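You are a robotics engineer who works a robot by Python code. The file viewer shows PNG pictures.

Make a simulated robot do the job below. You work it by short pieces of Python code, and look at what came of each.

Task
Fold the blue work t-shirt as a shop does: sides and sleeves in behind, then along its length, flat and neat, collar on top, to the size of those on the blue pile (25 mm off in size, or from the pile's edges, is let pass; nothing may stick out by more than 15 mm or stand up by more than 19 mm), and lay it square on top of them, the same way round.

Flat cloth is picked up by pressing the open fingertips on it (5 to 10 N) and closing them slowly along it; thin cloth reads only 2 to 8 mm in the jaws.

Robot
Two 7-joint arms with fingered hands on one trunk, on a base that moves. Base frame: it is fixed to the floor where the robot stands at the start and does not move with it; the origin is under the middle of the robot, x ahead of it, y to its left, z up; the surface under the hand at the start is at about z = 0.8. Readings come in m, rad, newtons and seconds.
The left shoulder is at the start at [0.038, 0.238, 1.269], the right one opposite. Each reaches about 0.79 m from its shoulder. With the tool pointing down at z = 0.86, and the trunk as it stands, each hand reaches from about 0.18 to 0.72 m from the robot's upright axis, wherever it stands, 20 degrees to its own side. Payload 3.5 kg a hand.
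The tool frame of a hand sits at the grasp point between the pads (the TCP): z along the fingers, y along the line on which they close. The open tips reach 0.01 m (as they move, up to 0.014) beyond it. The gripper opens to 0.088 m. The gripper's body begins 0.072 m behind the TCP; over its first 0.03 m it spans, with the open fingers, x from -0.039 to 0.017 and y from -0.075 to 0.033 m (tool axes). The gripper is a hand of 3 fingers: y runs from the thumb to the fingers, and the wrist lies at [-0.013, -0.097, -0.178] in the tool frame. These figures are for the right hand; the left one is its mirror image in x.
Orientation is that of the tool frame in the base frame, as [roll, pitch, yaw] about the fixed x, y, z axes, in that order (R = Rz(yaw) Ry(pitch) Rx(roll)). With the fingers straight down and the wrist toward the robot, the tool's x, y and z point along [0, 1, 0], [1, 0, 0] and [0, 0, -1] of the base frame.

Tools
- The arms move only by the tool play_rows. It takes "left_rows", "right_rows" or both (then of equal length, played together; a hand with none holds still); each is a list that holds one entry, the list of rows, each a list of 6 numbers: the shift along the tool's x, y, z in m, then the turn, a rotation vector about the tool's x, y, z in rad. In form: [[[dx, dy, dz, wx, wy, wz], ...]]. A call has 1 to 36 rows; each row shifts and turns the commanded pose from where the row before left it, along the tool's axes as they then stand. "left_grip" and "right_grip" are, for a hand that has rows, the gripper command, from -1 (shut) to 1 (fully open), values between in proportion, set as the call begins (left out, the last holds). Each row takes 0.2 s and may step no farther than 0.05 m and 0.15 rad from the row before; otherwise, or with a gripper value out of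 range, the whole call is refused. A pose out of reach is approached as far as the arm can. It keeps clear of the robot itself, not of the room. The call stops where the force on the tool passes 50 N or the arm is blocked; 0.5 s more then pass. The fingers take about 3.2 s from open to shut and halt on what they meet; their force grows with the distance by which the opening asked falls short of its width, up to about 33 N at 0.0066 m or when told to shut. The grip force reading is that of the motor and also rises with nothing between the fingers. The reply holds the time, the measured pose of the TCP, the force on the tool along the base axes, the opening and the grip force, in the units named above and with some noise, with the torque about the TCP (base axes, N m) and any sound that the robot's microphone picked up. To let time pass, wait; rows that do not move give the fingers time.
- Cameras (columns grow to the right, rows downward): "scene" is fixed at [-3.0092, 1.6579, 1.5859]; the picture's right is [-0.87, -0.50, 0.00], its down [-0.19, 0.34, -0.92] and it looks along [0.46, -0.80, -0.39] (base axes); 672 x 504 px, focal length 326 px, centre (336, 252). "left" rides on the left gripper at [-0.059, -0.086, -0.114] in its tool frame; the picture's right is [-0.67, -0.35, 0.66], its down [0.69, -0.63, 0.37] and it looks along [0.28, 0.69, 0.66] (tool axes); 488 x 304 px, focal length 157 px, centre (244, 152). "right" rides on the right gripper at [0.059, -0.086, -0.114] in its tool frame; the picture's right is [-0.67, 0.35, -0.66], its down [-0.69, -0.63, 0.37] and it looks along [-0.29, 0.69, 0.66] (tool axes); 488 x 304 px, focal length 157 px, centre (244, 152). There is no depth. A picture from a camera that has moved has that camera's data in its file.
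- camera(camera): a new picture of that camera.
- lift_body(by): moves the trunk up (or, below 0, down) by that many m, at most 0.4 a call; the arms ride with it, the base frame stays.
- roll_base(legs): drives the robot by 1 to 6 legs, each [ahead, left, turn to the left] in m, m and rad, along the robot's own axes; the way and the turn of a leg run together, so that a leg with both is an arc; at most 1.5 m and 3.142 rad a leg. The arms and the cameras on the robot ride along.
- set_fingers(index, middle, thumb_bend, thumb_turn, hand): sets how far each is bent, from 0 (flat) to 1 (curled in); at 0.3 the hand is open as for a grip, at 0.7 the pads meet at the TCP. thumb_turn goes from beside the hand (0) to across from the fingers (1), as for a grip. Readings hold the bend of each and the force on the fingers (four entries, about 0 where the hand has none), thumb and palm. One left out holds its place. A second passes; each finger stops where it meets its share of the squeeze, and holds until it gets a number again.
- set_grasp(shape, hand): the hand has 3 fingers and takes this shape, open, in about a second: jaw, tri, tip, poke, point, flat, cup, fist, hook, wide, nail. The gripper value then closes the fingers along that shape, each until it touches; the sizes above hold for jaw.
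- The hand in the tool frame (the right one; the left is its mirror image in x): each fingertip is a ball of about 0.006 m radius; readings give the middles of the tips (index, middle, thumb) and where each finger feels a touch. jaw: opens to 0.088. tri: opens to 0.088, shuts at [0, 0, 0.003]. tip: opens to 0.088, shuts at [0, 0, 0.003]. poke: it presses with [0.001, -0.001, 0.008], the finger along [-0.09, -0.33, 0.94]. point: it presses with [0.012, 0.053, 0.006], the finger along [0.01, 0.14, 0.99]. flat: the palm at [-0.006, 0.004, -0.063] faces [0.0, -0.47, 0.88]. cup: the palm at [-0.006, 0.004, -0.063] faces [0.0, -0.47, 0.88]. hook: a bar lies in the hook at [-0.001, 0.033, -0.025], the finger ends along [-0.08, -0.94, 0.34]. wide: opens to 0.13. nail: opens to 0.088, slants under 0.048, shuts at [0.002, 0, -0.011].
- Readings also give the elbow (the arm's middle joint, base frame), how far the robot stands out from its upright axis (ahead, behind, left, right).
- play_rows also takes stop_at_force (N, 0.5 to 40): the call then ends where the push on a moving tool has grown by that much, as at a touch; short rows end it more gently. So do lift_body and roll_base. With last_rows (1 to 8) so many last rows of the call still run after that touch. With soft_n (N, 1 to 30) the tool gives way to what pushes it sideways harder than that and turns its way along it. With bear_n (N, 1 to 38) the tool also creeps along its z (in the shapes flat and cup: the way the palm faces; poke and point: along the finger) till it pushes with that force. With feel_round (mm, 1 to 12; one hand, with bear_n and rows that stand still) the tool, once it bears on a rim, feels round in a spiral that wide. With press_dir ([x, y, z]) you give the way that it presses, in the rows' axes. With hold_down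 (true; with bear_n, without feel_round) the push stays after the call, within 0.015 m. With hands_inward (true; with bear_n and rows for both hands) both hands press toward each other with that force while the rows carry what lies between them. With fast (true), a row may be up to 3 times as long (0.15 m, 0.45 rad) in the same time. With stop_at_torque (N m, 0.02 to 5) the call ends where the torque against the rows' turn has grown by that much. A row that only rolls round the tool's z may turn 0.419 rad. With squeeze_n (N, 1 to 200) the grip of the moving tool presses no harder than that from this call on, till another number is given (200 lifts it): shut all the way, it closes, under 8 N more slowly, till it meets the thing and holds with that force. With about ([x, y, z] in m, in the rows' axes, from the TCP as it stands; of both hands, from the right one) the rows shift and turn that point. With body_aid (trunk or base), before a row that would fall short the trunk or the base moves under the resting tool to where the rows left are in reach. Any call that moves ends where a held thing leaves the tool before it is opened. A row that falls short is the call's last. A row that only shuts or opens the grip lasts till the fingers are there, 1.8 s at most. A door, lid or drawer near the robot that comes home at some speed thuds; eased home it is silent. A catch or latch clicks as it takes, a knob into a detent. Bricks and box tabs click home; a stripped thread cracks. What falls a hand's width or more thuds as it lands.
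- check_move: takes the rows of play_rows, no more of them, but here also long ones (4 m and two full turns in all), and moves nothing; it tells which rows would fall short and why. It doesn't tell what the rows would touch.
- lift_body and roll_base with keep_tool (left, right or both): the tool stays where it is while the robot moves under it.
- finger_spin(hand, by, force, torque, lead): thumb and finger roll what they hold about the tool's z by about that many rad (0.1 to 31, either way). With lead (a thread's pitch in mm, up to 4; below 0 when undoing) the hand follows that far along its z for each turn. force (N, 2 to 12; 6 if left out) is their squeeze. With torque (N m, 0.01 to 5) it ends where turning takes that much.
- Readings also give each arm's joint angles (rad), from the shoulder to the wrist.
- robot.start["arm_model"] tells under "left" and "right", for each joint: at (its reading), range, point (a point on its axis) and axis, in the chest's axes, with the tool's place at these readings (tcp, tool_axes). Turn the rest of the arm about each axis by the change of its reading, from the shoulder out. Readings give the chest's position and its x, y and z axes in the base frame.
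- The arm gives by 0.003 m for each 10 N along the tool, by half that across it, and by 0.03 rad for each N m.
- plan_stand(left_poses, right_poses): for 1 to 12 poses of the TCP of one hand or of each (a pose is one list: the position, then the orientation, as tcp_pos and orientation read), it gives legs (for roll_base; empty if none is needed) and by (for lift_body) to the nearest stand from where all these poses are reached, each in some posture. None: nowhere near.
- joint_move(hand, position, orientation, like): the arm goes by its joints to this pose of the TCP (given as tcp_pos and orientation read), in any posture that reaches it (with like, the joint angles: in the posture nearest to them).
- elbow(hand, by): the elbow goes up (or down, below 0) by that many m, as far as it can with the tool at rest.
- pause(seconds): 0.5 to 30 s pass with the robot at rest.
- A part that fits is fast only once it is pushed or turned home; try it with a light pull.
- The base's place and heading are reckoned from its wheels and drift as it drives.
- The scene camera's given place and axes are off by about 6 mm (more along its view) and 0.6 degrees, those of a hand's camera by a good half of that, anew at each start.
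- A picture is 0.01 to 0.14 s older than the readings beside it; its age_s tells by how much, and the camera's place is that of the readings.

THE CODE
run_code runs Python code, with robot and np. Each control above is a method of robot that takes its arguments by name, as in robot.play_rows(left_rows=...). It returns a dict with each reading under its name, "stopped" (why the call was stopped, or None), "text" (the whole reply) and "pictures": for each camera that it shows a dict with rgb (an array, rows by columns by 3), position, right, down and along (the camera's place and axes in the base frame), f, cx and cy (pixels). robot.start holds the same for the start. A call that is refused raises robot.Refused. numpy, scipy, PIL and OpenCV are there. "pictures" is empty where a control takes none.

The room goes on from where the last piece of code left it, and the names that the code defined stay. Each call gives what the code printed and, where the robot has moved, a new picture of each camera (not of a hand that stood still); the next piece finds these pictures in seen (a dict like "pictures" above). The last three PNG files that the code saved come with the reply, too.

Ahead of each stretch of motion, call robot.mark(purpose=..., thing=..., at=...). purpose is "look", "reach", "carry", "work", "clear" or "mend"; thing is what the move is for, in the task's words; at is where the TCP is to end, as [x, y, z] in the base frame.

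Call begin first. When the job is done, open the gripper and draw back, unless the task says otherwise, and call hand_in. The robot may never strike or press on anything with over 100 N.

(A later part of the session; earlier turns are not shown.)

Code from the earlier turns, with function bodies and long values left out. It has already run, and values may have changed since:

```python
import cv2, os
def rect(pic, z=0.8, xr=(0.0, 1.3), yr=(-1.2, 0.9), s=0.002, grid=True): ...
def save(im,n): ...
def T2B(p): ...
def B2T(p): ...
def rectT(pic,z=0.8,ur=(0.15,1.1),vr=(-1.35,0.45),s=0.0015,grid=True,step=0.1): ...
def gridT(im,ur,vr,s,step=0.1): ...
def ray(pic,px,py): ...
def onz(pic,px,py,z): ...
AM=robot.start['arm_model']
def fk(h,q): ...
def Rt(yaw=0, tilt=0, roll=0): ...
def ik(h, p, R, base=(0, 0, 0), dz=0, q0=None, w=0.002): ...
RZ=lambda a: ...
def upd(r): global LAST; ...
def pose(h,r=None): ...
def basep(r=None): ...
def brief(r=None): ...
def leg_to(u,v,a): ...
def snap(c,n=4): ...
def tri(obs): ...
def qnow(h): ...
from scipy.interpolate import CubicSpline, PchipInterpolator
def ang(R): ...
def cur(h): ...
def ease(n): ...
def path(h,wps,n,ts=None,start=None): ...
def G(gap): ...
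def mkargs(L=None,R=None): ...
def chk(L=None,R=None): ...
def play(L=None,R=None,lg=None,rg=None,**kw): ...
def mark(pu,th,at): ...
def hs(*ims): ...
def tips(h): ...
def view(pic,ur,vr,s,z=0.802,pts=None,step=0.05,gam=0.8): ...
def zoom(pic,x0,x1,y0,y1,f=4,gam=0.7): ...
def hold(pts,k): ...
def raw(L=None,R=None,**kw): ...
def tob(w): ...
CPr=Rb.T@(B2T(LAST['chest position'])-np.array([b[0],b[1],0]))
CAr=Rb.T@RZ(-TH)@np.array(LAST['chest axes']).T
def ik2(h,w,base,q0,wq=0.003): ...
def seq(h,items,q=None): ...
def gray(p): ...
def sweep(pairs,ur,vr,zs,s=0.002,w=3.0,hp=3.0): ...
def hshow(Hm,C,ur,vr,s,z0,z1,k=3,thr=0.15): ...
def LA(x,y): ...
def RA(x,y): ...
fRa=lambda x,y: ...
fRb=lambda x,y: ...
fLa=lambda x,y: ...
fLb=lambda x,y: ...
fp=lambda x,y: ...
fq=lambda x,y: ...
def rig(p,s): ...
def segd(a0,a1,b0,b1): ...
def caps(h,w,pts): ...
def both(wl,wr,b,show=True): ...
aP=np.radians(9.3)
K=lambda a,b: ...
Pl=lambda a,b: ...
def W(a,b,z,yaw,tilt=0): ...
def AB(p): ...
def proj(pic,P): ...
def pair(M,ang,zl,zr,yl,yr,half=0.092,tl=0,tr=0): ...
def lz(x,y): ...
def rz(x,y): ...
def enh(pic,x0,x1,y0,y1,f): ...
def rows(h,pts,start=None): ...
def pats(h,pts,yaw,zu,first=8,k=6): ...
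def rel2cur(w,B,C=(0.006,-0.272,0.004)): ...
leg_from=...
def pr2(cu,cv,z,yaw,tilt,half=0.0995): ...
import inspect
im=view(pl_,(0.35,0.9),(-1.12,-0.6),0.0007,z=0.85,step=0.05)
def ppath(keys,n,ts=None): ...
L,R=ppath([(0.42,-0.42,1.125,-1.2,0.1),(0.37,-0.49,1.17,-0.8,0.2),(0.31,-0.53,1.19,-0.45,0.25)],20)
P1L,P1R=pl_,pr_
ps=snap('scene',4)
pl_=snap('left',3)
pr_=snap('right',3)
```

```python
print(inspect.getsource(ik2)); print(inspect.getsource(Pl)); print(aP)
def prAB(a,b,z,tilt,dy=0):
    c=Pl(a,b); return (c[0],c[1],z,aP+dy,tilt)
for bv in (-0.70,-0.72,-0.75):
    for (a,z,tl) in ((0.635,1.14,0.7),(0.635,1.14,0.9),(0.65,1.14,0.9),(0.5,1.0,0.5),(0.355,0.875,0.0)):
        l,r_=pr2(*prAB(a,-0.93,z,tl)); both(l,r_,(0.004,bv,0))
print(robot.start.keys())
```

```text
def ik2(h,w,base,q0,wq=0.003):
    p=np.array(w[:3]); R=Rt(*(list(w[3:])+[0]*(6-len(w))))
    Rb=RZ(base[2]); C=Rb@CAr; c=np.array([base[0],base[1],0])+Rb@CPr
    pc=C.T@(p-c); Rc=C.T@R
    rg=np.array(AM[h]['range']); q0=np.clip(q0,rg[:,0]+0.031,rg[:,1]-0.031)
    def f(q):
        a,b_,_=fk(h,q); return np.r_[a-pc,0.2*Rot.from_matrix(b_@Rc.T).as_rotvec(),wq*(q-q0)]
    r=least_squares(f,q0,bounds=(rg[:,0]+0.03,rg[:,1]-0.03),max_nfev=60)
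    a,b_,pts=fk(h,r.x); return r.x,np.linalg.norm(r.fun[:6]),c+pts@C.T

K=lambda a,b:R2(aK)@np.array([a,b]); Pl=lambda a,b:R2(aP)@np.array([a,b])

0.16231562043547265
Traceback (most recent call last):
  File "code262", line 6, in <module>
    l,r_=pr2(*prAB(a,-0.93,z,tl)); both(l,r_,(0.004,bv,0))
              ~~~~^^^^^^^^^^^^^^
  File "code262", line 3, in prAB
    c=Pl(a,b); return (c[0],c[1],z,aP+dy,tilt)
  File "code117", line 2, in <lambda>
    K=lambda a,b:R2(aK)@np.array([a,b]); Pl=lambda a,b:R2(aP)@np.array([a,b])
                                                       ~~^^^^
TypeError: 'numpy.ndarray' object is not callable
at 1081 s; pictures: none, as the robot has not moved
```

```python
R2=lambda a:np.array([[np.cos(a),-np.sin(a)],[np.sin(a),np.cos(a)]])
print(CPr,CAr.round(2))
for bv in (-0.70,-0.72,-0.75):
    for (a,z,tl) in ((0.635,1.14,0.7),(0.635,1.14,0.9),(0.65,1.14,0.9),(0.5,1.0,0.5),(0.355,0.875,0.0)):
        l,r_=pr2(*prAB(a,-0.93,z,tl)); both(l,r_,(0.004,bv,0))
```

```text
[ 5.67116874e-03 -7.98652033e-04  1.18190000e+00] [[ 0.99 -0.    0.11]
 [ 0.    1.    0.  ]
 [-0.11 -0.    0.99]]
[ 0.76 -0.72  1.14  0.16  0.7   0.  ] [ 0.79 -0.91  1.14  0.16  0.7   0.  ] (0.004, -0.7, 0) err 0 0 clear 31 elbow q 0.69 1.01
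[ 0.76 -0.72  1.14  0.16  0.9   0.  ] [ 0.79 -0.91  1.14  0.16  0.9   0.  ] (0.004, -0.7, 0) err 0 0 clear 31 elbow q 0.80 1.09
[ 0.78 -0.71  1.14  0.16  0.9   0.  ] [ 0.81 -0.91  1.14  0.16  0.9   0.  ] (0.004, -0.7, 0) err 0 0 clear 31 elbow q 0.64 0.97
[ 0.63 -0.74  1.    0.16  0.5   0.  ] [ 0.66 -0.94  1.    0.16  0.5   0.  ] (0.004, -0.7, 0) err 0 0 clear 31 elbow q 1.36 1.65
[ 0.48 -0.76  0.88  0.16  0.    0.  ] [ 0.52 -0.96  0.88  0.16  0.    0.  ] (0.004, -0.7, 0) err 0 0 clear 31 elbow q 1.54 1.89
[ 0.76 -0.72  1.14  0.16  0.7   0.  ] [ 0.79 -0.91  1.14  0.16  0.7   0.  ] (0.004, -0.72, 0) err 0 0 clear 31 elbow q 0.80 1.01
[ 0.76 -0.72  1.14  0.16  0.9   0.  ] [ 0.79 -0.91  1.14  0.16  0.9   0.  ] (0.004, -0.72, 0) err 0 0 clear 31 elbow q 0.89 1.09
[ 0.78 -0.71  1.14  0.16  0.9   0.  ] [ 0.81 -0.91  1.14  0.16  0.9   0.  ] (0.004, -0.72, 0) err 0 0 clear 31 elbow q 0.76 0.97
[ 0.63 -0.74  1.    0.16  0.5   0.  ] [ 0.66 -0.94  1.    0.16  0.5   0.  ] (0.004, -0.72, 0) err 0 0 clear 31 elbow q 1.42 1.66
[ 0.48 -0.76  0.88  0.16  0.    0.  ] [ 0.52 -0.96  0.88  0.16  0.    0.  ] (0.004, -0.72, 0) err 0 0 clear 31 elbow q 1.60 1.90
[ 0.76 -0.72  1.14  0.16  0.7   0.  ] [ 0.79 -0.91  1.14  0.16  0.7   0.  ] (0.004, -0.75, 0) err 0 0 clear 31 elbow q 0.93 1.00
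[ 0.76 -0.72  1.14  0.16  0.9   0.  ] [ 0.79 -0.91  1.14  0.16  0.9   0.  ] (0.004, -0.75, 0) err 0 0 clear 31 elbow q 1.01 1.09
[ 0.78 -0.71  1.14  0.16  0.9   0.  ] [ 0.81 -0.91  1.14  0.16  0.9   0.  ] (0.004, -0.75, 0) err 0 0 clear 31 elbow q 0.90 0.97
[ 0.63 -0.74  1.    0.16  0.5   0.  ] [ 0.66 -0.94  1.    0.16  0.5   0.  ] (0.004, -0.75, 0) err 0 0 clear 31 elbow q 1.51 1.66
[ 0.48 -0.76  0.88  0.16  0.    0.  ] [ 0.52 -0.96  0.88  0.16  0.    0.  ] (0.004, -0.75, 0) err 0 0 clear 31 elbow q 1.69 1.91
at 1081 s; pictures: none, as the robot has not moved
```

```python
b1=(-0.07,-0.48,0.0); b2=(0.0,-0.72,0.0)
legs=[leg_to(*b1),leg_from(b1,*b2)]; print(legs)
mark('carry','the folded blue t-shirt',[0.513,-0.794,1.19])
r=upd(robot.roll_base(legs=legs)); brief()
ps=snap('scene',4); pl_=snap('left',3); pr_=snap('right',3)
save(zoom(ps,20,220,110,260,5,0.8),'a.png'); save(zoom(pl_,0,488,0,304,2,0.6),'b.png'); save(zoom(pr_,0,488,0,304,2,0.6),'c.png')
```

```text
[[0.09150807359073891, -0.2974139648092057, 0.6142831551628263], [0.07, -0.24, 0.0]]
t 1085.0 stopped None base [ 0.    -0.712  0.003] chest z 1.3709
left [ 0.501  -0.6891  1.1911] roll,tilt,yaw [0.004 0.248 0.162] F [-0.2 -0.   0.2] gap 0.0006 gf 17.6 ff [0.0, 0.0, 0.1, 0.1, 0.0, 0.0] elb [ 0.295 -0.434  1.241] q [1.011, 0.361, -0.876, 1.852, 1.035, -2.316, 2.11]
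right [ 0.5337 -0.8854  1.1903] roll,tilt,yaw [0.003 0.248 0.164] F [0.4 3.8 1.4] gap 0.0 gf 17.9 ff [0.1, 0.0, 0.0, 0.1, 0.1, 0.0] elb [ 0.261 -1.103  1.514] q [1.909, 1.051, -2.142, 1.988, 0.768, -0.813, 2.07]
at 1086 s; pictures: scene, right, left, a.png, b.png, c.png
```

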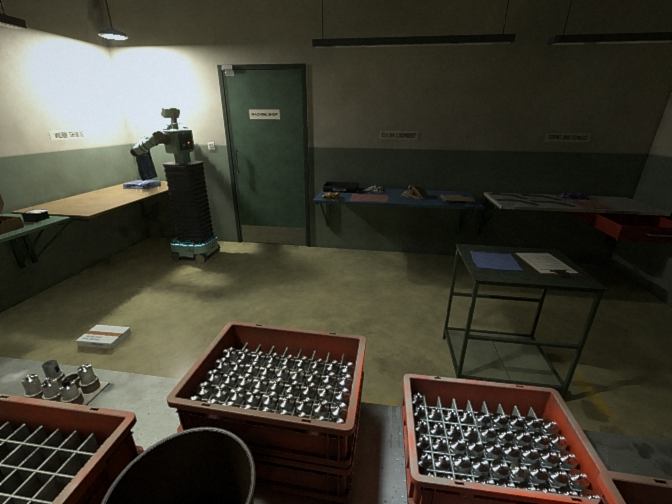

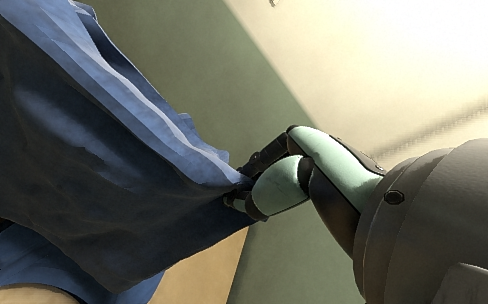

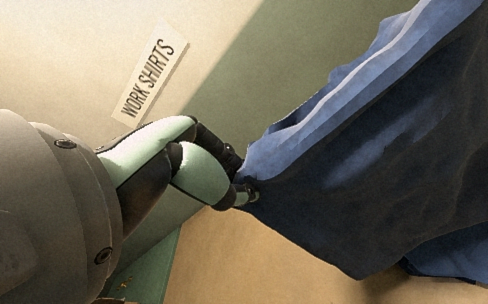

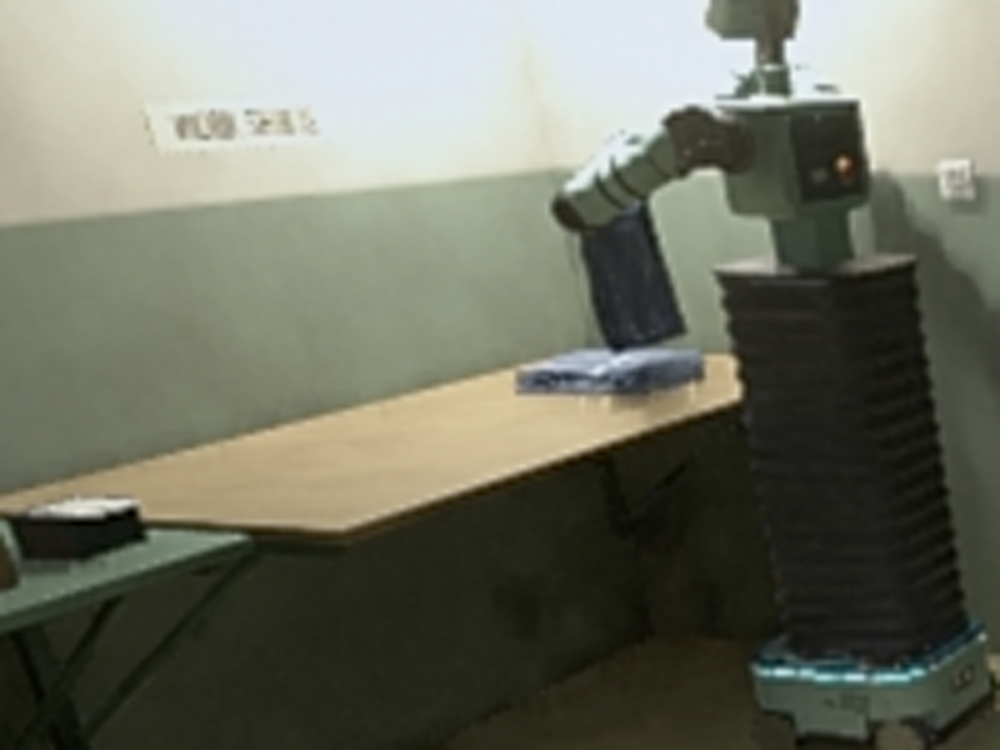

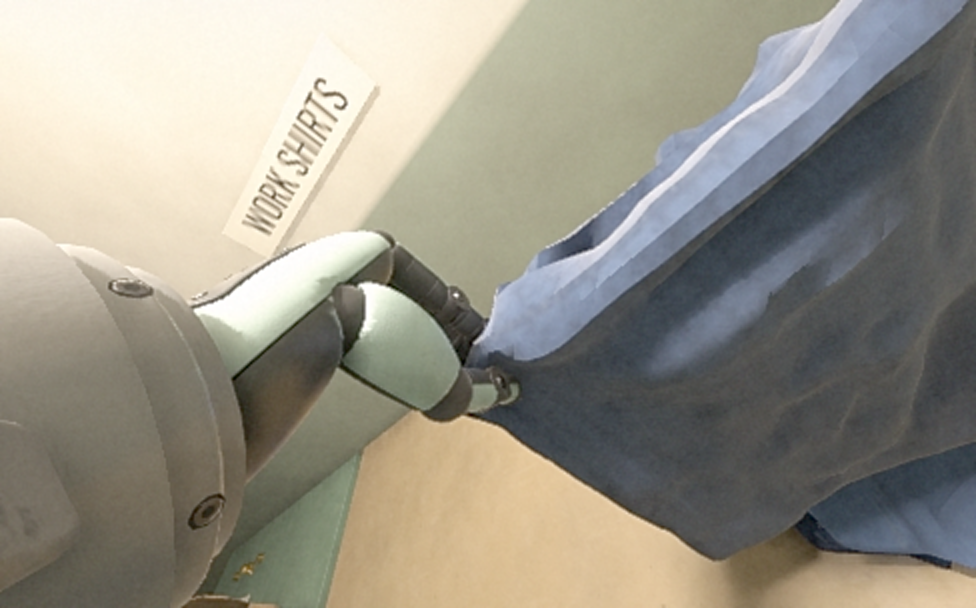

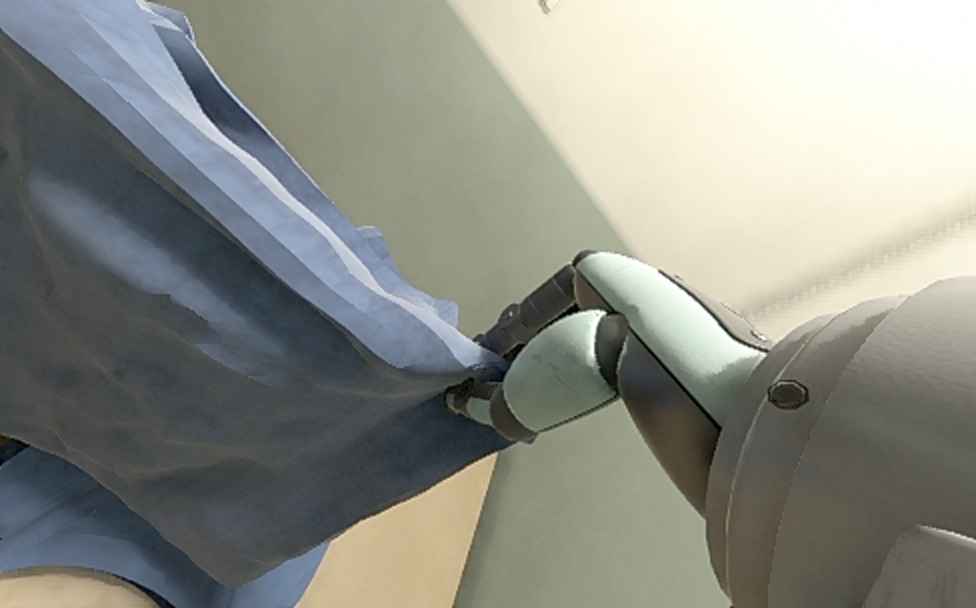

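```python
P2L,P2R=pl_,pr_
Pc=[Pl(0.286,-0.938+0.07),Pl(0.286,-0.938-0.07),Pl(0.32,-0.80),Pl(0.32,-1.076),Pl(0.634,-0.80),Pl(0.634,-1.076)]
a=view(pl_,(0.35,0.85),(-1.1,-0.6),0.0008,z=0.85,step=0.05,pts=Pc,gam=0.5); b=view(pr_,(0.35,0.85),(-1.1,-0.6),0.0008,z=0.85,step=0.05,pts=Pc,gam=0.5)
save(hs(a,b),'a.png')
a=view(P1L,(0.35,0.85),(-1.1,-0.6),0.0008,z=0.85,step=0.05,pts=Pc); b=view(P1R,(0.35,0.85),(-1.1,-0.6),0.0008,z=0.85,step=0.05,pts=Pc)
save(hs(a,b),'b.png')
```

```text
at 1086 s; pictures: a.png, b.png
```

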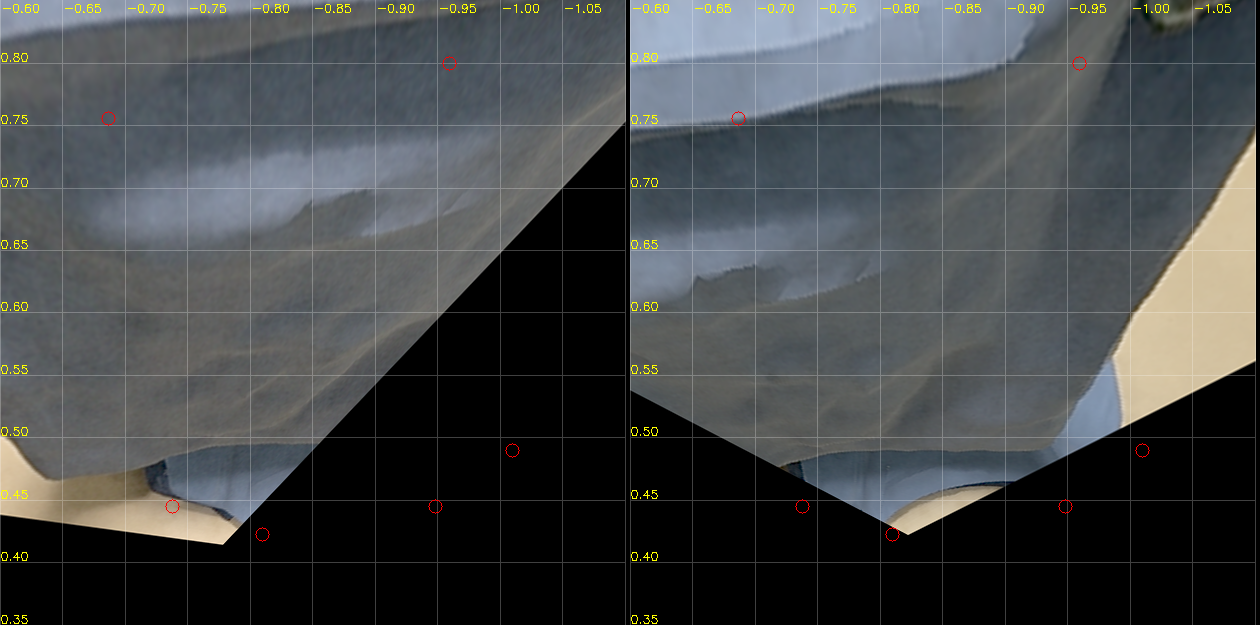

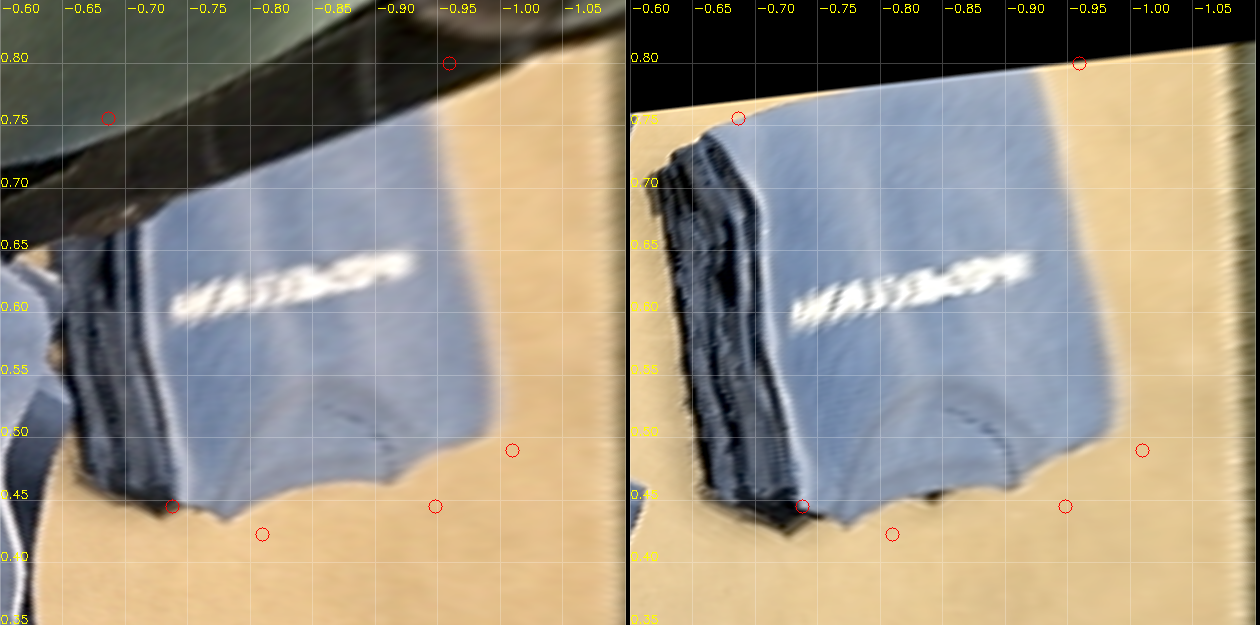

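```python
save(hs(zoom(pl_,300,488,200,304,4,0.5),zoom(pr_,0,188,200,304,4,0.5)),'a.png')
def atz(pic,px,py,z):
    o,d=ray(pic,px,py); P=o+d*(z-o[2])/d[2]; return B2T(P)
for z in (0.93,0.92,0.91,0.90,0.89):
    A_=atz(pl_,360.5,280.5,z); B_=atz(pr_,116,293,z); print(z,AB(A_).round(3),AB(B_).round(3),np.linalg.norm(A_-B_).round(3))
print(AB(cur('left')).round(3),AB(cur('right')).round(3))
print(AB(B2T(np.array(pl_['position']))).round(3),pl_['position'][2],AB(B2T(np.array(pr_['position']))).round(3))
```

```text
0.93 [ 0.34  -0.729] [ 0.324 -0.981] 0.252
0.92 [ 0.342 -0.727] [ 0.326 -0.983] 0.256
0.91 [ 0.344 -0.725] [ 0.327 -0.985] 0.261
0.9 [ 0.346 -0.722] [ 0.329 -0.988] 0.266
0.89 [ 0.348 -0.72 ] [ 0.33 -0.99] 0.271
[ 0.383 -0.761] [ 0.384 -0.96 ]
[ 0.272 -0.816] 1.2806 [ 0.272 -0.899]
at 1086 s; pictures: a.png
```

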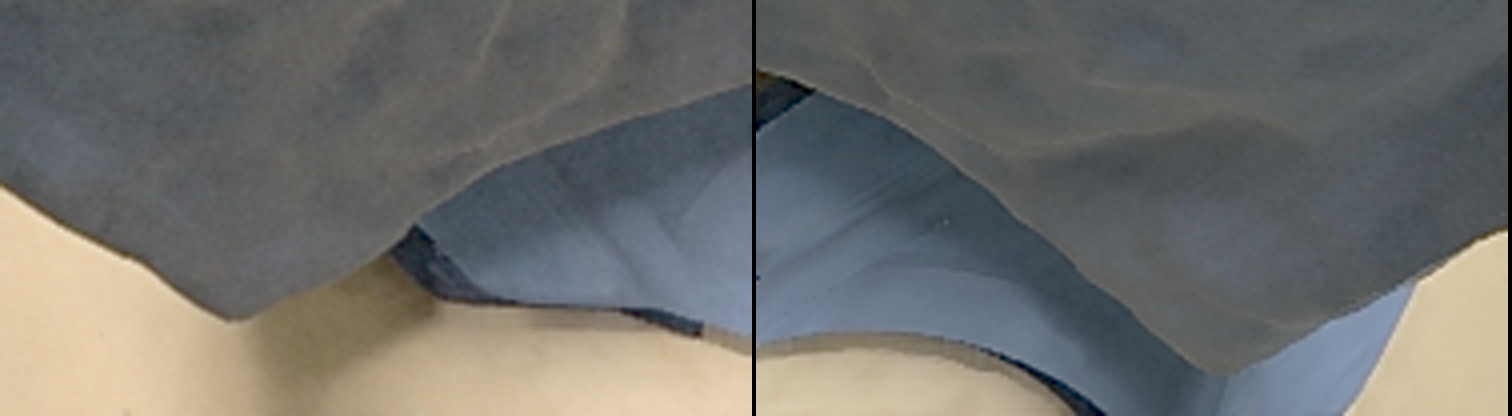

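```python
print(np.round(AM['left']['range'],2).tolist()); print(np.round(AM['right']['range'],2).tolist())
bc=-0.933
keys=[prAB(0.50,-0.905,1.27,0.55),prAB(0.65,bc,1.335,0.85)]
L,R=ppath(keys,20); t=chk(L,R)
# whole sequence, with z as seen from the present trunk height
keys2=keys+[prAB(0.65,bc,1.30,0.85),prAB(0.55,bc,1.20,0.6),prAB(0.45,bc,1.12,0.3),prAB(0.36,bc,1.055,0.0),prAB(0.29,bc,1.055,0.0)]
L2,R2_=ppath(keys2,36); t=chk(L2,R2_)
```

```text
[[-1.15, 2.97], [-0.4, 2.57], [-2.57, 2.57], [0.03, 2.51], [-2.86, 2.86], [-2.86, 2.86], [-3.0, 3.0]]
[[-1.15, 2.97], [-0.4, 2.57], [-2.57, 2.57], [0.03, 2.51], [-2.86, 2.86], [-2.86, 2.86], [-3.0, 3.0]]
left_rows max step 0.021 0.041
right_rows max step 0.021 0.041
left hand would fall short: row 19, 20 (row 19: the arm is stretched; short by 0.007 m and 0.017 rad; no clear posture reaches the last pose from here; it does with the base 0.1 m ahead and 0.0 to the left; with body_aid the robot looks for a place from which the rows are in reach)
left fingertips at the last pose, as now bent (base frame): [[0.978, -0.399, 1.333], [0.973, -0.385, 1.333], [0.966, -0.397, 1.321]]
right fingertips at the last pose, as now bent (base frame): [[1.073, -0.563, 1.333], [1.082, -0.573, 1.333], [1.069, -0.571, 1.323]]
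left_rows max step 0.036 0.077
right_rows max step 0.036 0.077
left hand would fall short: row 15 (row 15: the arm is stretched; short by 0.014 m and 0.017 rad; another posture of the arm reaches the last pose; with body_aid the robot looks for a place from which the rows are in reach)
left fingertips at the last pose, as now bent (base frame): [[0.665, -0.58, 1.054], [0.66, -0.567, 1.052], [0.649, -0.582, 1.053]]
right fingertips at the last pose, as now bent (base frame): [[0.761, -0.744, 1.055], [0.768, -0.755, 1.053], [0.752, -0.755, 1.054]]
at 1086 s; pictures: scene
```

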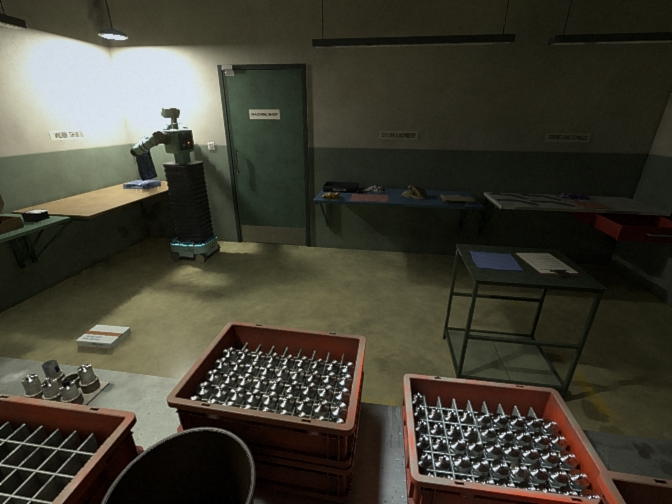

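```python
keys=[prAB(0.50,-0.905,1.28,0.55),prAB(0.63,bc,1.345,0.85)]
L,R=ppath(keys,22); t=chk(L,R)
if 'short' not in t:
    c=Pl(0.63,bc); mark('carry','the folded blue t-shirt',[c[0],c[1],1.16])
    r=play(L,R)
    ps=snap('scene',6); save(zoom(ps,100,200,125,200,10,0.8),'a.png')
```

```text
left_rows max step 0.018 0.037
right_rows max step 0.019 0.037
every row is in reach
left fingertips at the last pose, as now bent (base frame): [[0.96, -0.408, 1.342], [0.956, -0.395, 1.343], [0.949, -0.407, 1.331]]
right fingertips at the last pose, as now bent (base frame): [[1.056, -0.573, 1.343], [1.064, -0.583, 1.343], [1.052, -0.581, 1.333]]
t 1092.1 stopped None base [ 0.    -0.712  0.003] chest z 1.3711
left [ 0.7575 -0.7185  1.3454] roll,tilt,yaw [-0.     0.852  0.163] F [-0.5  1.5 -1.6] gap 0.0003 gf 17.5 ff [0.1, 0.0, 0.1, 0.0, 0.0, 0.0] elb [ 0.319 -0.574  1.389] q [1.625, 0.073, -1.194, 0.475, 0.305, -1.014, 1.761]
right [ 0.7875 -0.9136  1.3459] roll,tilt,yaw [-0.009  0.854  0.168] F [-0.8  3.  -0.8] gap 0.0 gf 18.3 ff [0.0, 0.0, 0.0, 0.0, 0.0, 0.0] elb [ 0.317 -1.042  1.429] q [1.604, 0.745, -1.656, 0.874, 0.079, -0.297, 2.005]
at 1093 s; pictures: scene, right, left, a.png
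```

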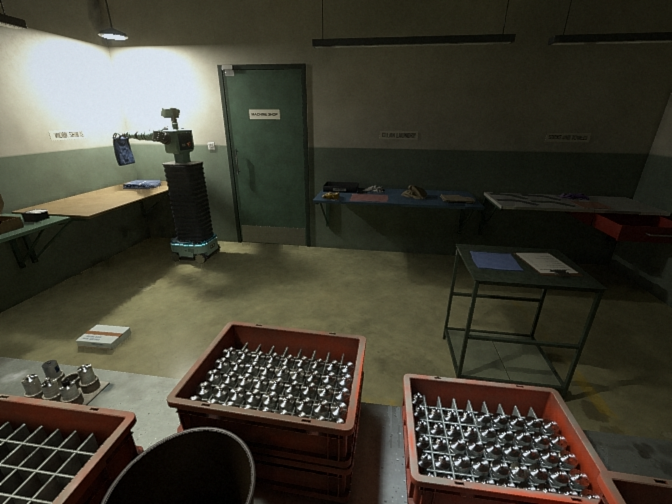

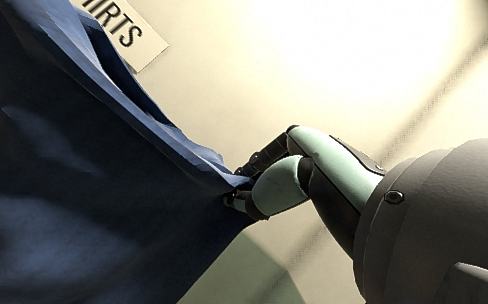

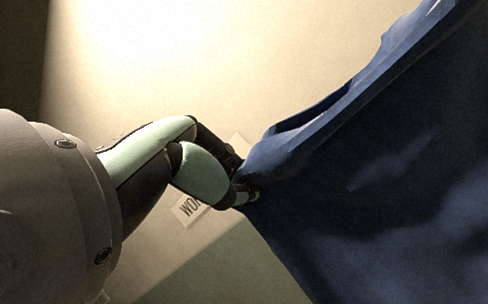

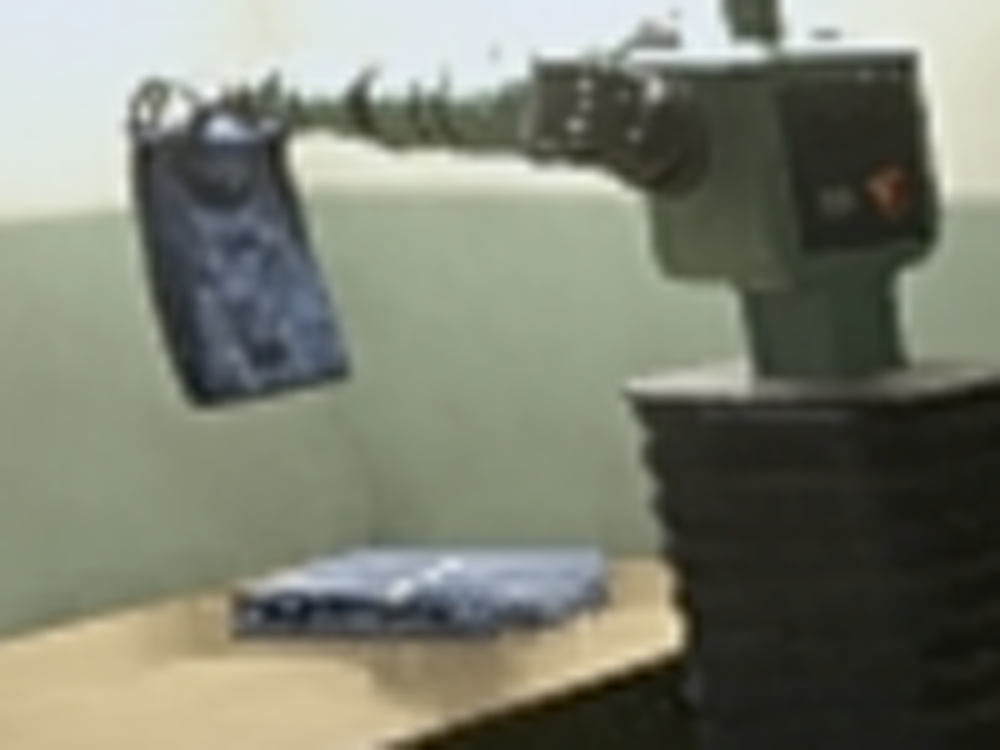

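```python
S_hi=ps
r=upd(robot.lift_body(by=-0.185)); brief()
ps=snap('scene',10); save(zoom(ps,110,170,145,195,16,0.8),'a.png'); S_lo=ps
```

```text
t 1095.8 stopped None base [ 0.    -0.712  0.003] chest z 1.1848
left [ 0.7542 -0.7172  1.1627] roll,tilt,yaw [0.    0.85  0.163] F [ 0.  -0.2 -3.2] gap 0.0003 gf 18.3 ff [0.1, 0.1, 0.0, 0.0, 0.1, 0.0] elb [ 0.343 -0.56   1.12 ] q [1.407, 0.014, -0.405, 0.895, -0.23, -1.19, 1.368]
right [ 0.7853 -0.9134  1.1643] roll,tilt,yaw [-0.003  0.856  0.163] F [ 1.3  1.3 -0.6] gap 0.0 gf 17.5 ff [0.0, 0.0, 0.1, 0.0, 0.1, 0.0] elb [ 0.334 -1.08   1.158] q [1.325, 0.792, -0.826, 1.15, 0.476, -0.555, 1.072]
at 1097 s; pictures: scene, right, left, a.png
```

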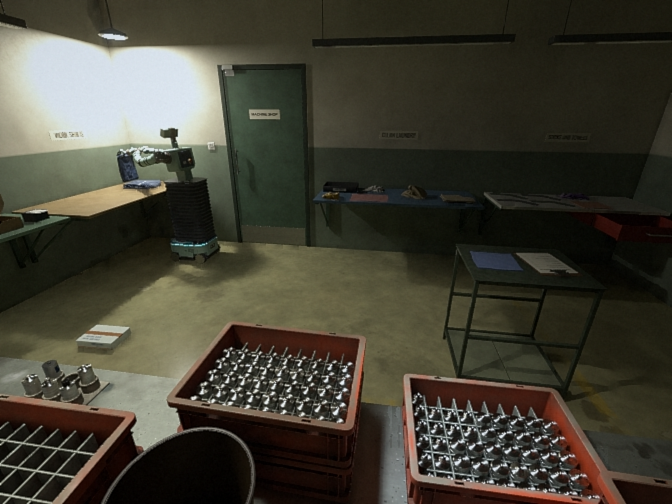

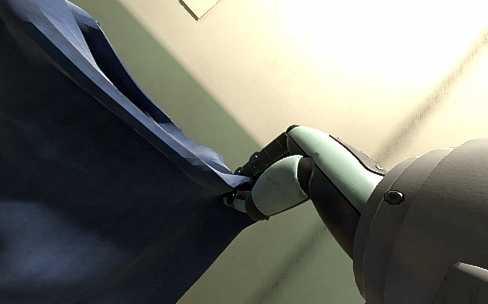

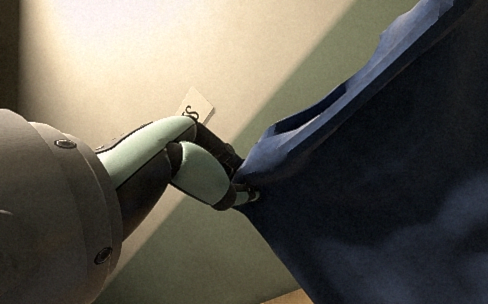

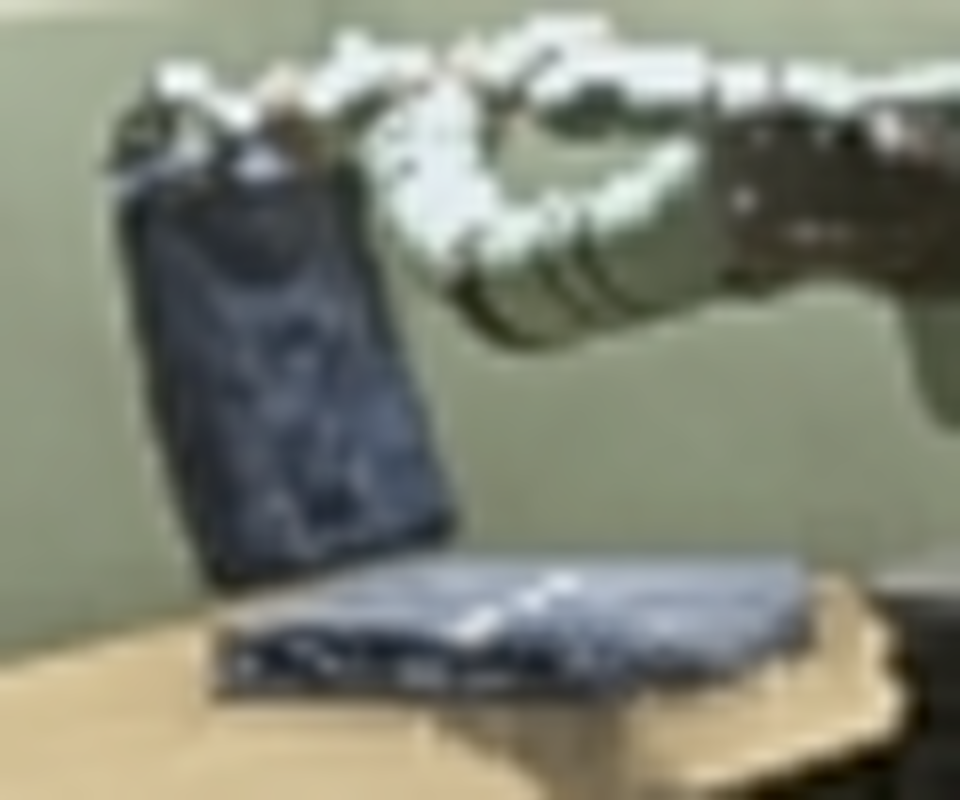

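```python
def sp(a,b,z,pic=S_lo):
    c=Pl(a,b); x,y=proj(pic,[c[0],c[1],z]); return np.array([(x+0.5-110)*16,(y+0.5-145)*16])
for nm,p in dict(FLtop=(0.64,-0.792,0.85),FLbot=(0.64,-0.792,0.80),FRtop=(0.64,-1.066,0.85),NLtop=(0.329,-0.792,0.85),NLbot=(0.329,-0.792,0.8),NRtop=(0.329,-1.066,0.85),NRbot=(0.329,-1.066,0.8),gripL=(0.628,-0.83,1.163),gripR=(0.628,-1.028,1.163),botL=(0.628,-0.795,0.885),botR=(0.628,-1.06,0.885),botL2=(0.598,-0.795,0.885),botR2=(0.598,-1.06,0.885)).items(): print(nm,sp(*p).round(0))
print(AB(cur('left')).round(3),AB(cur('right')).round(3))
```

```text
FLtop [207. 644.]
FLbot [225. 714.]
FRtop [423. 573.]
NLtop [644. 644.]
NLbot [660. 714.]
NRtop [832. 573.]
NRbot [846. 638.]
gripL [142. 183.]
gripR [308. 151.]
botL [214. 594.]
botR [423. 528.]
botL2 [256. 594.]
botR2 [463. 528.]
[ 0.628 -0.83 ] [ 0.627 -1.028]
at 1097 s; pictures: none, as the robot has not moved
```

```python
keys=[prAB(0.646,bc,1.150,0.88),prAB(0.640,bc,1.128,0.86),prAB(0.575,bc,1.112,0.70),prAB(0.532,bc,1.078,0.55),prAB(0.482,bc,1.028,0.38)]
ts=np.array([0,0.12,0.25,0.52,0.75,1.0])
L,R=ppath(keys,28,ts=ts); t=chk(L,R)
print(np.round([[*AB((l[:2]+r_[:2])/2),l[2],l[4]] for l,r_ in zip(L,R)],3)[::2])
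if 'short' not in t:
    c=Pl(0.357,bc); mark('carry','the folded blue t-shirt onto the blue pile',[c[0],c[1],0.885])
    r=play(L,R)
    ps=snap('scene',10); pl_=snap('left',3); pr_=snap('right',3)
    save(zoom(ps,110,170,145,195,16,0.8),'a.png'); save(zoom(pl_,0,488,0,304,2,0.6),'b.png'); save(zoom(pr_,0,488,0,304,2,0.6),'c.png')
```

```text
left_rows max step 0.015 0.034
right_rows max step 0.015 0.035
every row is in reach
left fingertips at the last pose, as now bent (base frame): [[0.834, -0.486, 1.024], [0.83, -0.473, 1.023], [0.821, -0.487, 1.018]]
right fingertips at the last pose, as now bent (base frame): [[0.931, -0.651, 1.023], [0.939, -0.661, 1.022], [0.923, -0.661, 1.018]]
[[ 0.631 -0.93   1.161  0.855]
 [ 0.64  -0.931  1.157  0.869]
 [ 0.646 -0.933  1.15   0.878]
 [ 0.644 -0.933  1.138  0.872]
 [ 0.639 -0.933  1.126  0.855]
 [ 0.621 -0.933  1.121  0.812]
 [ 0.593 -0.933  1.117  0.746]
 [ 0.569 -0.933  1.109  0.682]
 [ 0.551 -0.933  1.096  0.62 ]
 [ 0.535 -0.933  1.08   0.56 ]
 [ 0.519 -0.933  1.066  0.505]
 [ 0.505 -0.933  1.052  0.457]
 [ 0.493 -0.933  1.04   0.419]
 [ 0.485 -0.933  1.031  0.39 ]]
t 1103.6 stopped None base [ 0.    -0.712  0.003] chest z 1.1835
left [ 0.6112 -0.7455  1.0265] roll,tilt,yaw [-0.003  0.384  0.16 ] F [ 0.2  0.8 -0.2] gap 0.0003 gf 18.1 ff [0.0, 0.0, 0.1, 0.1, 0.0, 0.0] elb [ 0.307 -0.543  1.028] q [1.091, -0.01, -0.553, 1.426, 0.344, -1.916, 1.545]
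right [ 0.6439 -0.942   1.0257] roll,tilt,yaw [0.    0.376 0.161] F [ 0.8 -0.5  0.7] gap 0.0 gf 17.8 ff [0.1, 0.0, 0.0, 0.0, 0.0, 0.0] elb [ 0.27  -1.164  1.145] q [1.103, 1.096, -0.904, 1.714, 0.956, -1.014, 1.176]
at 1104 s; pictures: scene, right, left, a.png, b.png, c.png
```

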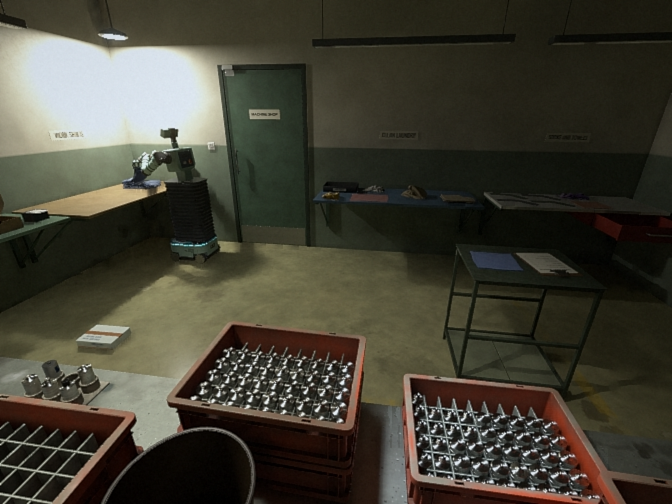

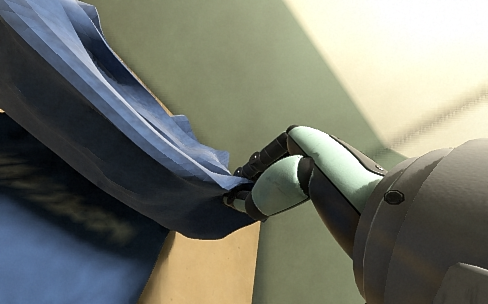

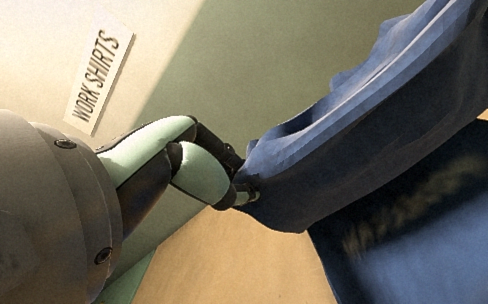

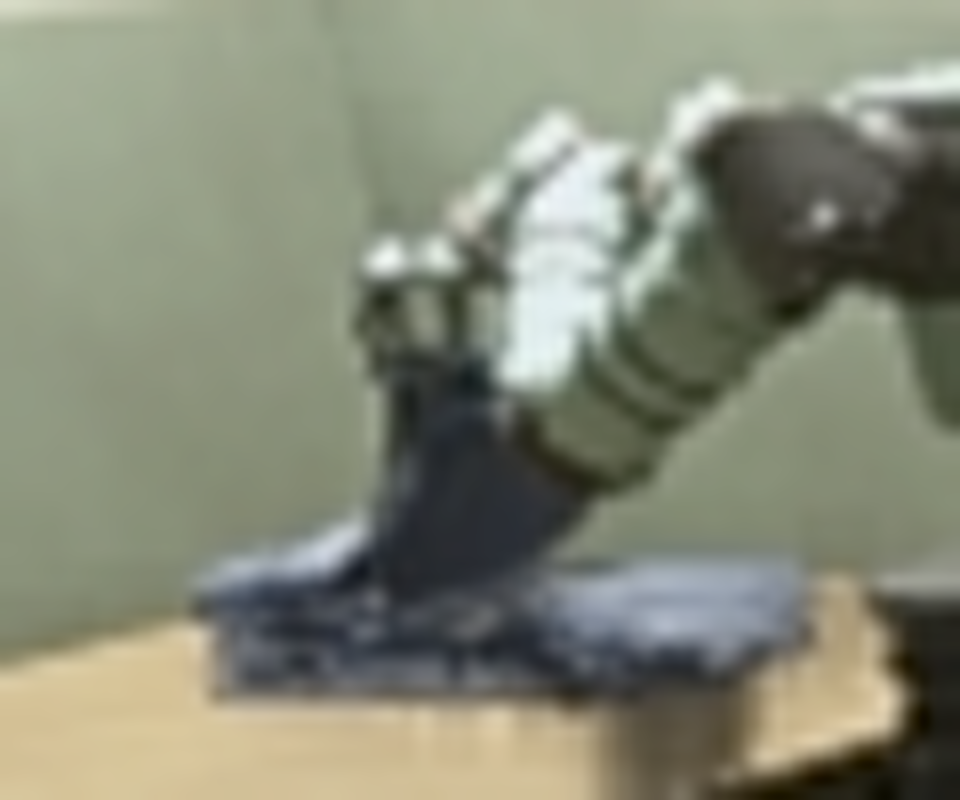

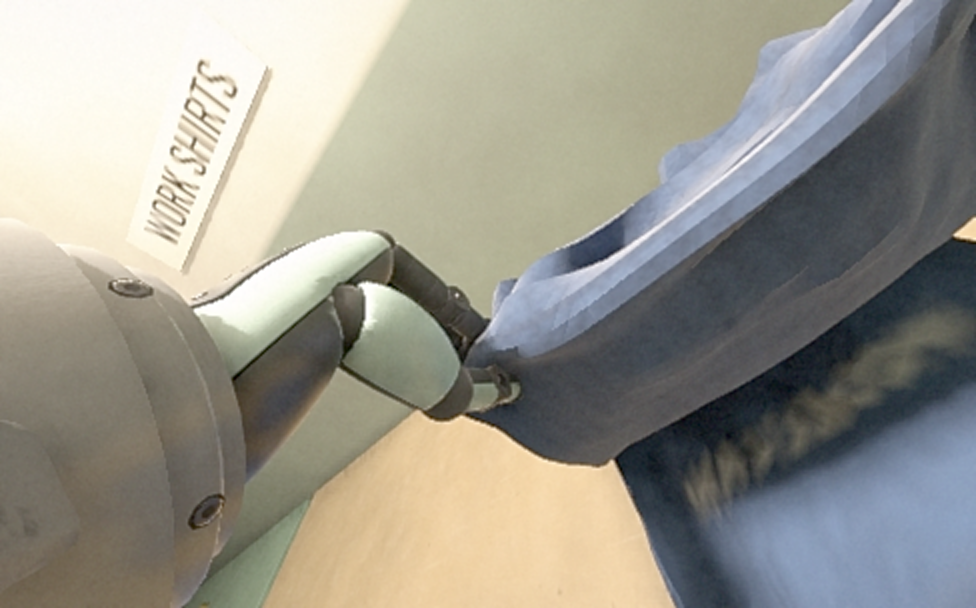

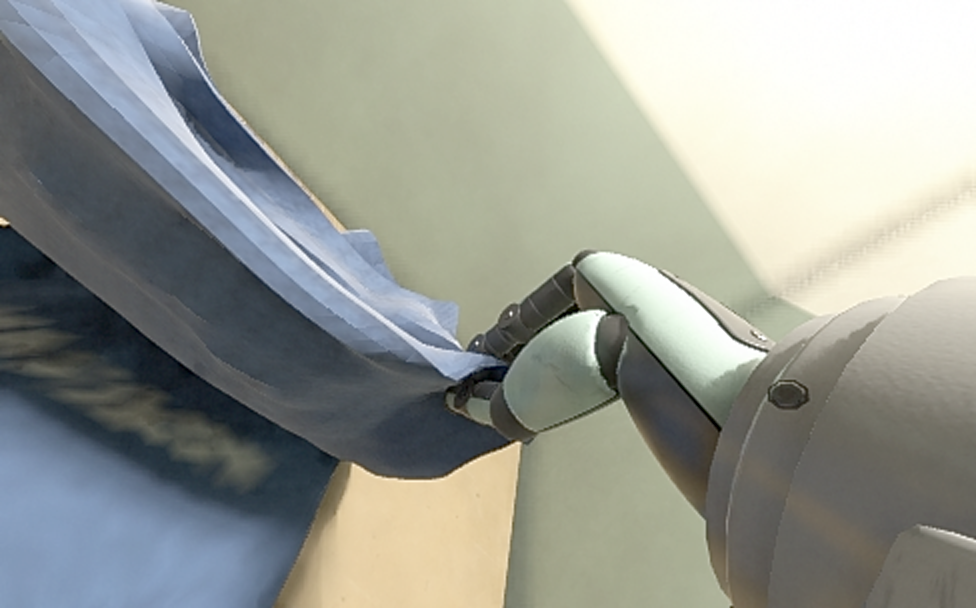

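```python
def viewP(pic,ar,br,s,z,gam=0.6,step=0.05):
    aa=np.arange(ar[1],ar[0],-s); bb=np.arange(br[1],br[0],-s); A_,B_=np.meshgrid(aa,bb,indexing='ij')
    U=A_*np.cos(aP)-B_*np.sin(aP); V=A_*np.sin(aP)+B_*np.cos(aP)
    o=T2B(np.array([0.,0,z])); eu=T2B(np.array([1.,0,z]))-o; ev=T2B(np.array([0.,1,z]))-o
    D=o+U[...,None]*eu+V[...,None]*ev-np.array(pic['position']); zz=D@np.array(pic['along'])
    X=pic['cx']+pic['f']*(D@np.array(pic['right']))/zz; Y=pic['cy']+pic['f']*(D@np.array(pic['down']))/zz; X[zz<=0]=-9
    im=cv2.remap((255*(pic['rgb']/255.)**gam).astype(np.uint8),X.astype(np.float32),Y.astype(np.float32),cv2.INTER_CUBIC)
    ov=im.copy()
    for a in np.arange(np.ceil(ar[0]/step)*step,ar[1],step):
        y=int((ar[1]-a)/s); cv2.line(ov,(0,y),(im.shape[1],y),(255,255,255),1); cv2.putText(im,'%.2f'%a,(2,y-2),0,0.4,(255,255,0),1); cv2.putText(ov,'%.2f'%a,(2,y-2),0,0.4,(255,255,0),1)
    for b in np.arange(np.ceil(br[0]/step)*step,br[1],step):
        x=int((br[1]-b)/s); cv2.line(ov,(x,0),(x,im.shape[0]),(255,255,255),1); cv2.putText(im,'%.2f'%b,(x+2,12),0,0.4,(255,255,0),1); cv2.putText(ov,'%.2f'%b,(x+2,12),0,0.4,(255,255,0),1)
    return cv2.addWeighted(im,0.75,ov,0.25,0)
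P3L,P3R=pl_,pr_
save(hs(viewP(pl_,(0.3,0.7),(-1.12,-0.74),0.0006,0.845,0.5),viewP(pr_,(0.3,0.7),(-1.12,-0.74),0.0006,0.845,0.5)),'a.png')
q=np.array([1.103, 1.096, -0.904, 1.714, 0.956, -1.014, 1.176])
for (a,z,tl) in ((0.482,1.027,0.38),(0.43,0.975,0.25),(0.357,0.885,0.0),(0.30,0.88,0.0)):
    w=pr2(*prAB(a,bc,z,tl))[1]
    q,e,pts=ik2('right',w,basep(),q); print(a,q.round(2),round(e,4)); print(pts.round(3))
```

```text
0.482 [ 1.1   1.09 -0.9   1.71  0.95 -1.01  1.17] 0.0
[[ 0.044 -0.886  1.179]
 [ 0.063 -0.95   1.188]
 [ 0.119 -1.019  1.174]
 [ 0.272 -1.164  1.142]
 [ 0.356 -1.118  1.144]
 [ 0.491 -0.979  1.156]
 [ 0.537 -0.971  1.128]]
0.43 [ 1.01  1.16 -0.94  1.84  0.99 -1.06  1.24] 0.0
[[ 0.044 -0.886  1.179]
 [ 0.062 -0.95   1.186]
 [ 0.111 -1.025  1.172]
 [ 0.249 -1.182  1.136]
 [ 0.33  -1.132  1.128]
 [ 0.457 -0.984  1.123]
 [ 0.5   -0.977  1.089]]
0.357 [ 0.91  1.19 -1.03  1.91  1.08 -1.12  1.26] 0.0
[[ 0.044 -0.886  1.179]
 [ 0.061 -0.951  1.185]
 [ 0.105 -1.028  1.168]
 [ 0.231 -1.192  1.12 ]
 [ 0.307 -1.14   1.097]
 [ 0.426 -0.989  1.063]
 [ 0.458 -0.984  1.019]]
0.3 [ 0.79  1.31 -1.02  2.12  0.99 -1.13  1.38] 0.0
[[ 0.044 -0.886  1.179]
 [ 0.059 -0.951  1.183]
 [ 0.093 -1.034  1.17 ]
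 [ 0.196 -1.216  1.13 ]
 [ 0.266 -1.158  1.101]
 [ 0.369 -0.999  1.058]
 [ 0.402 -0.993  1.014]]
at 1104 s; pictures: a.png
```

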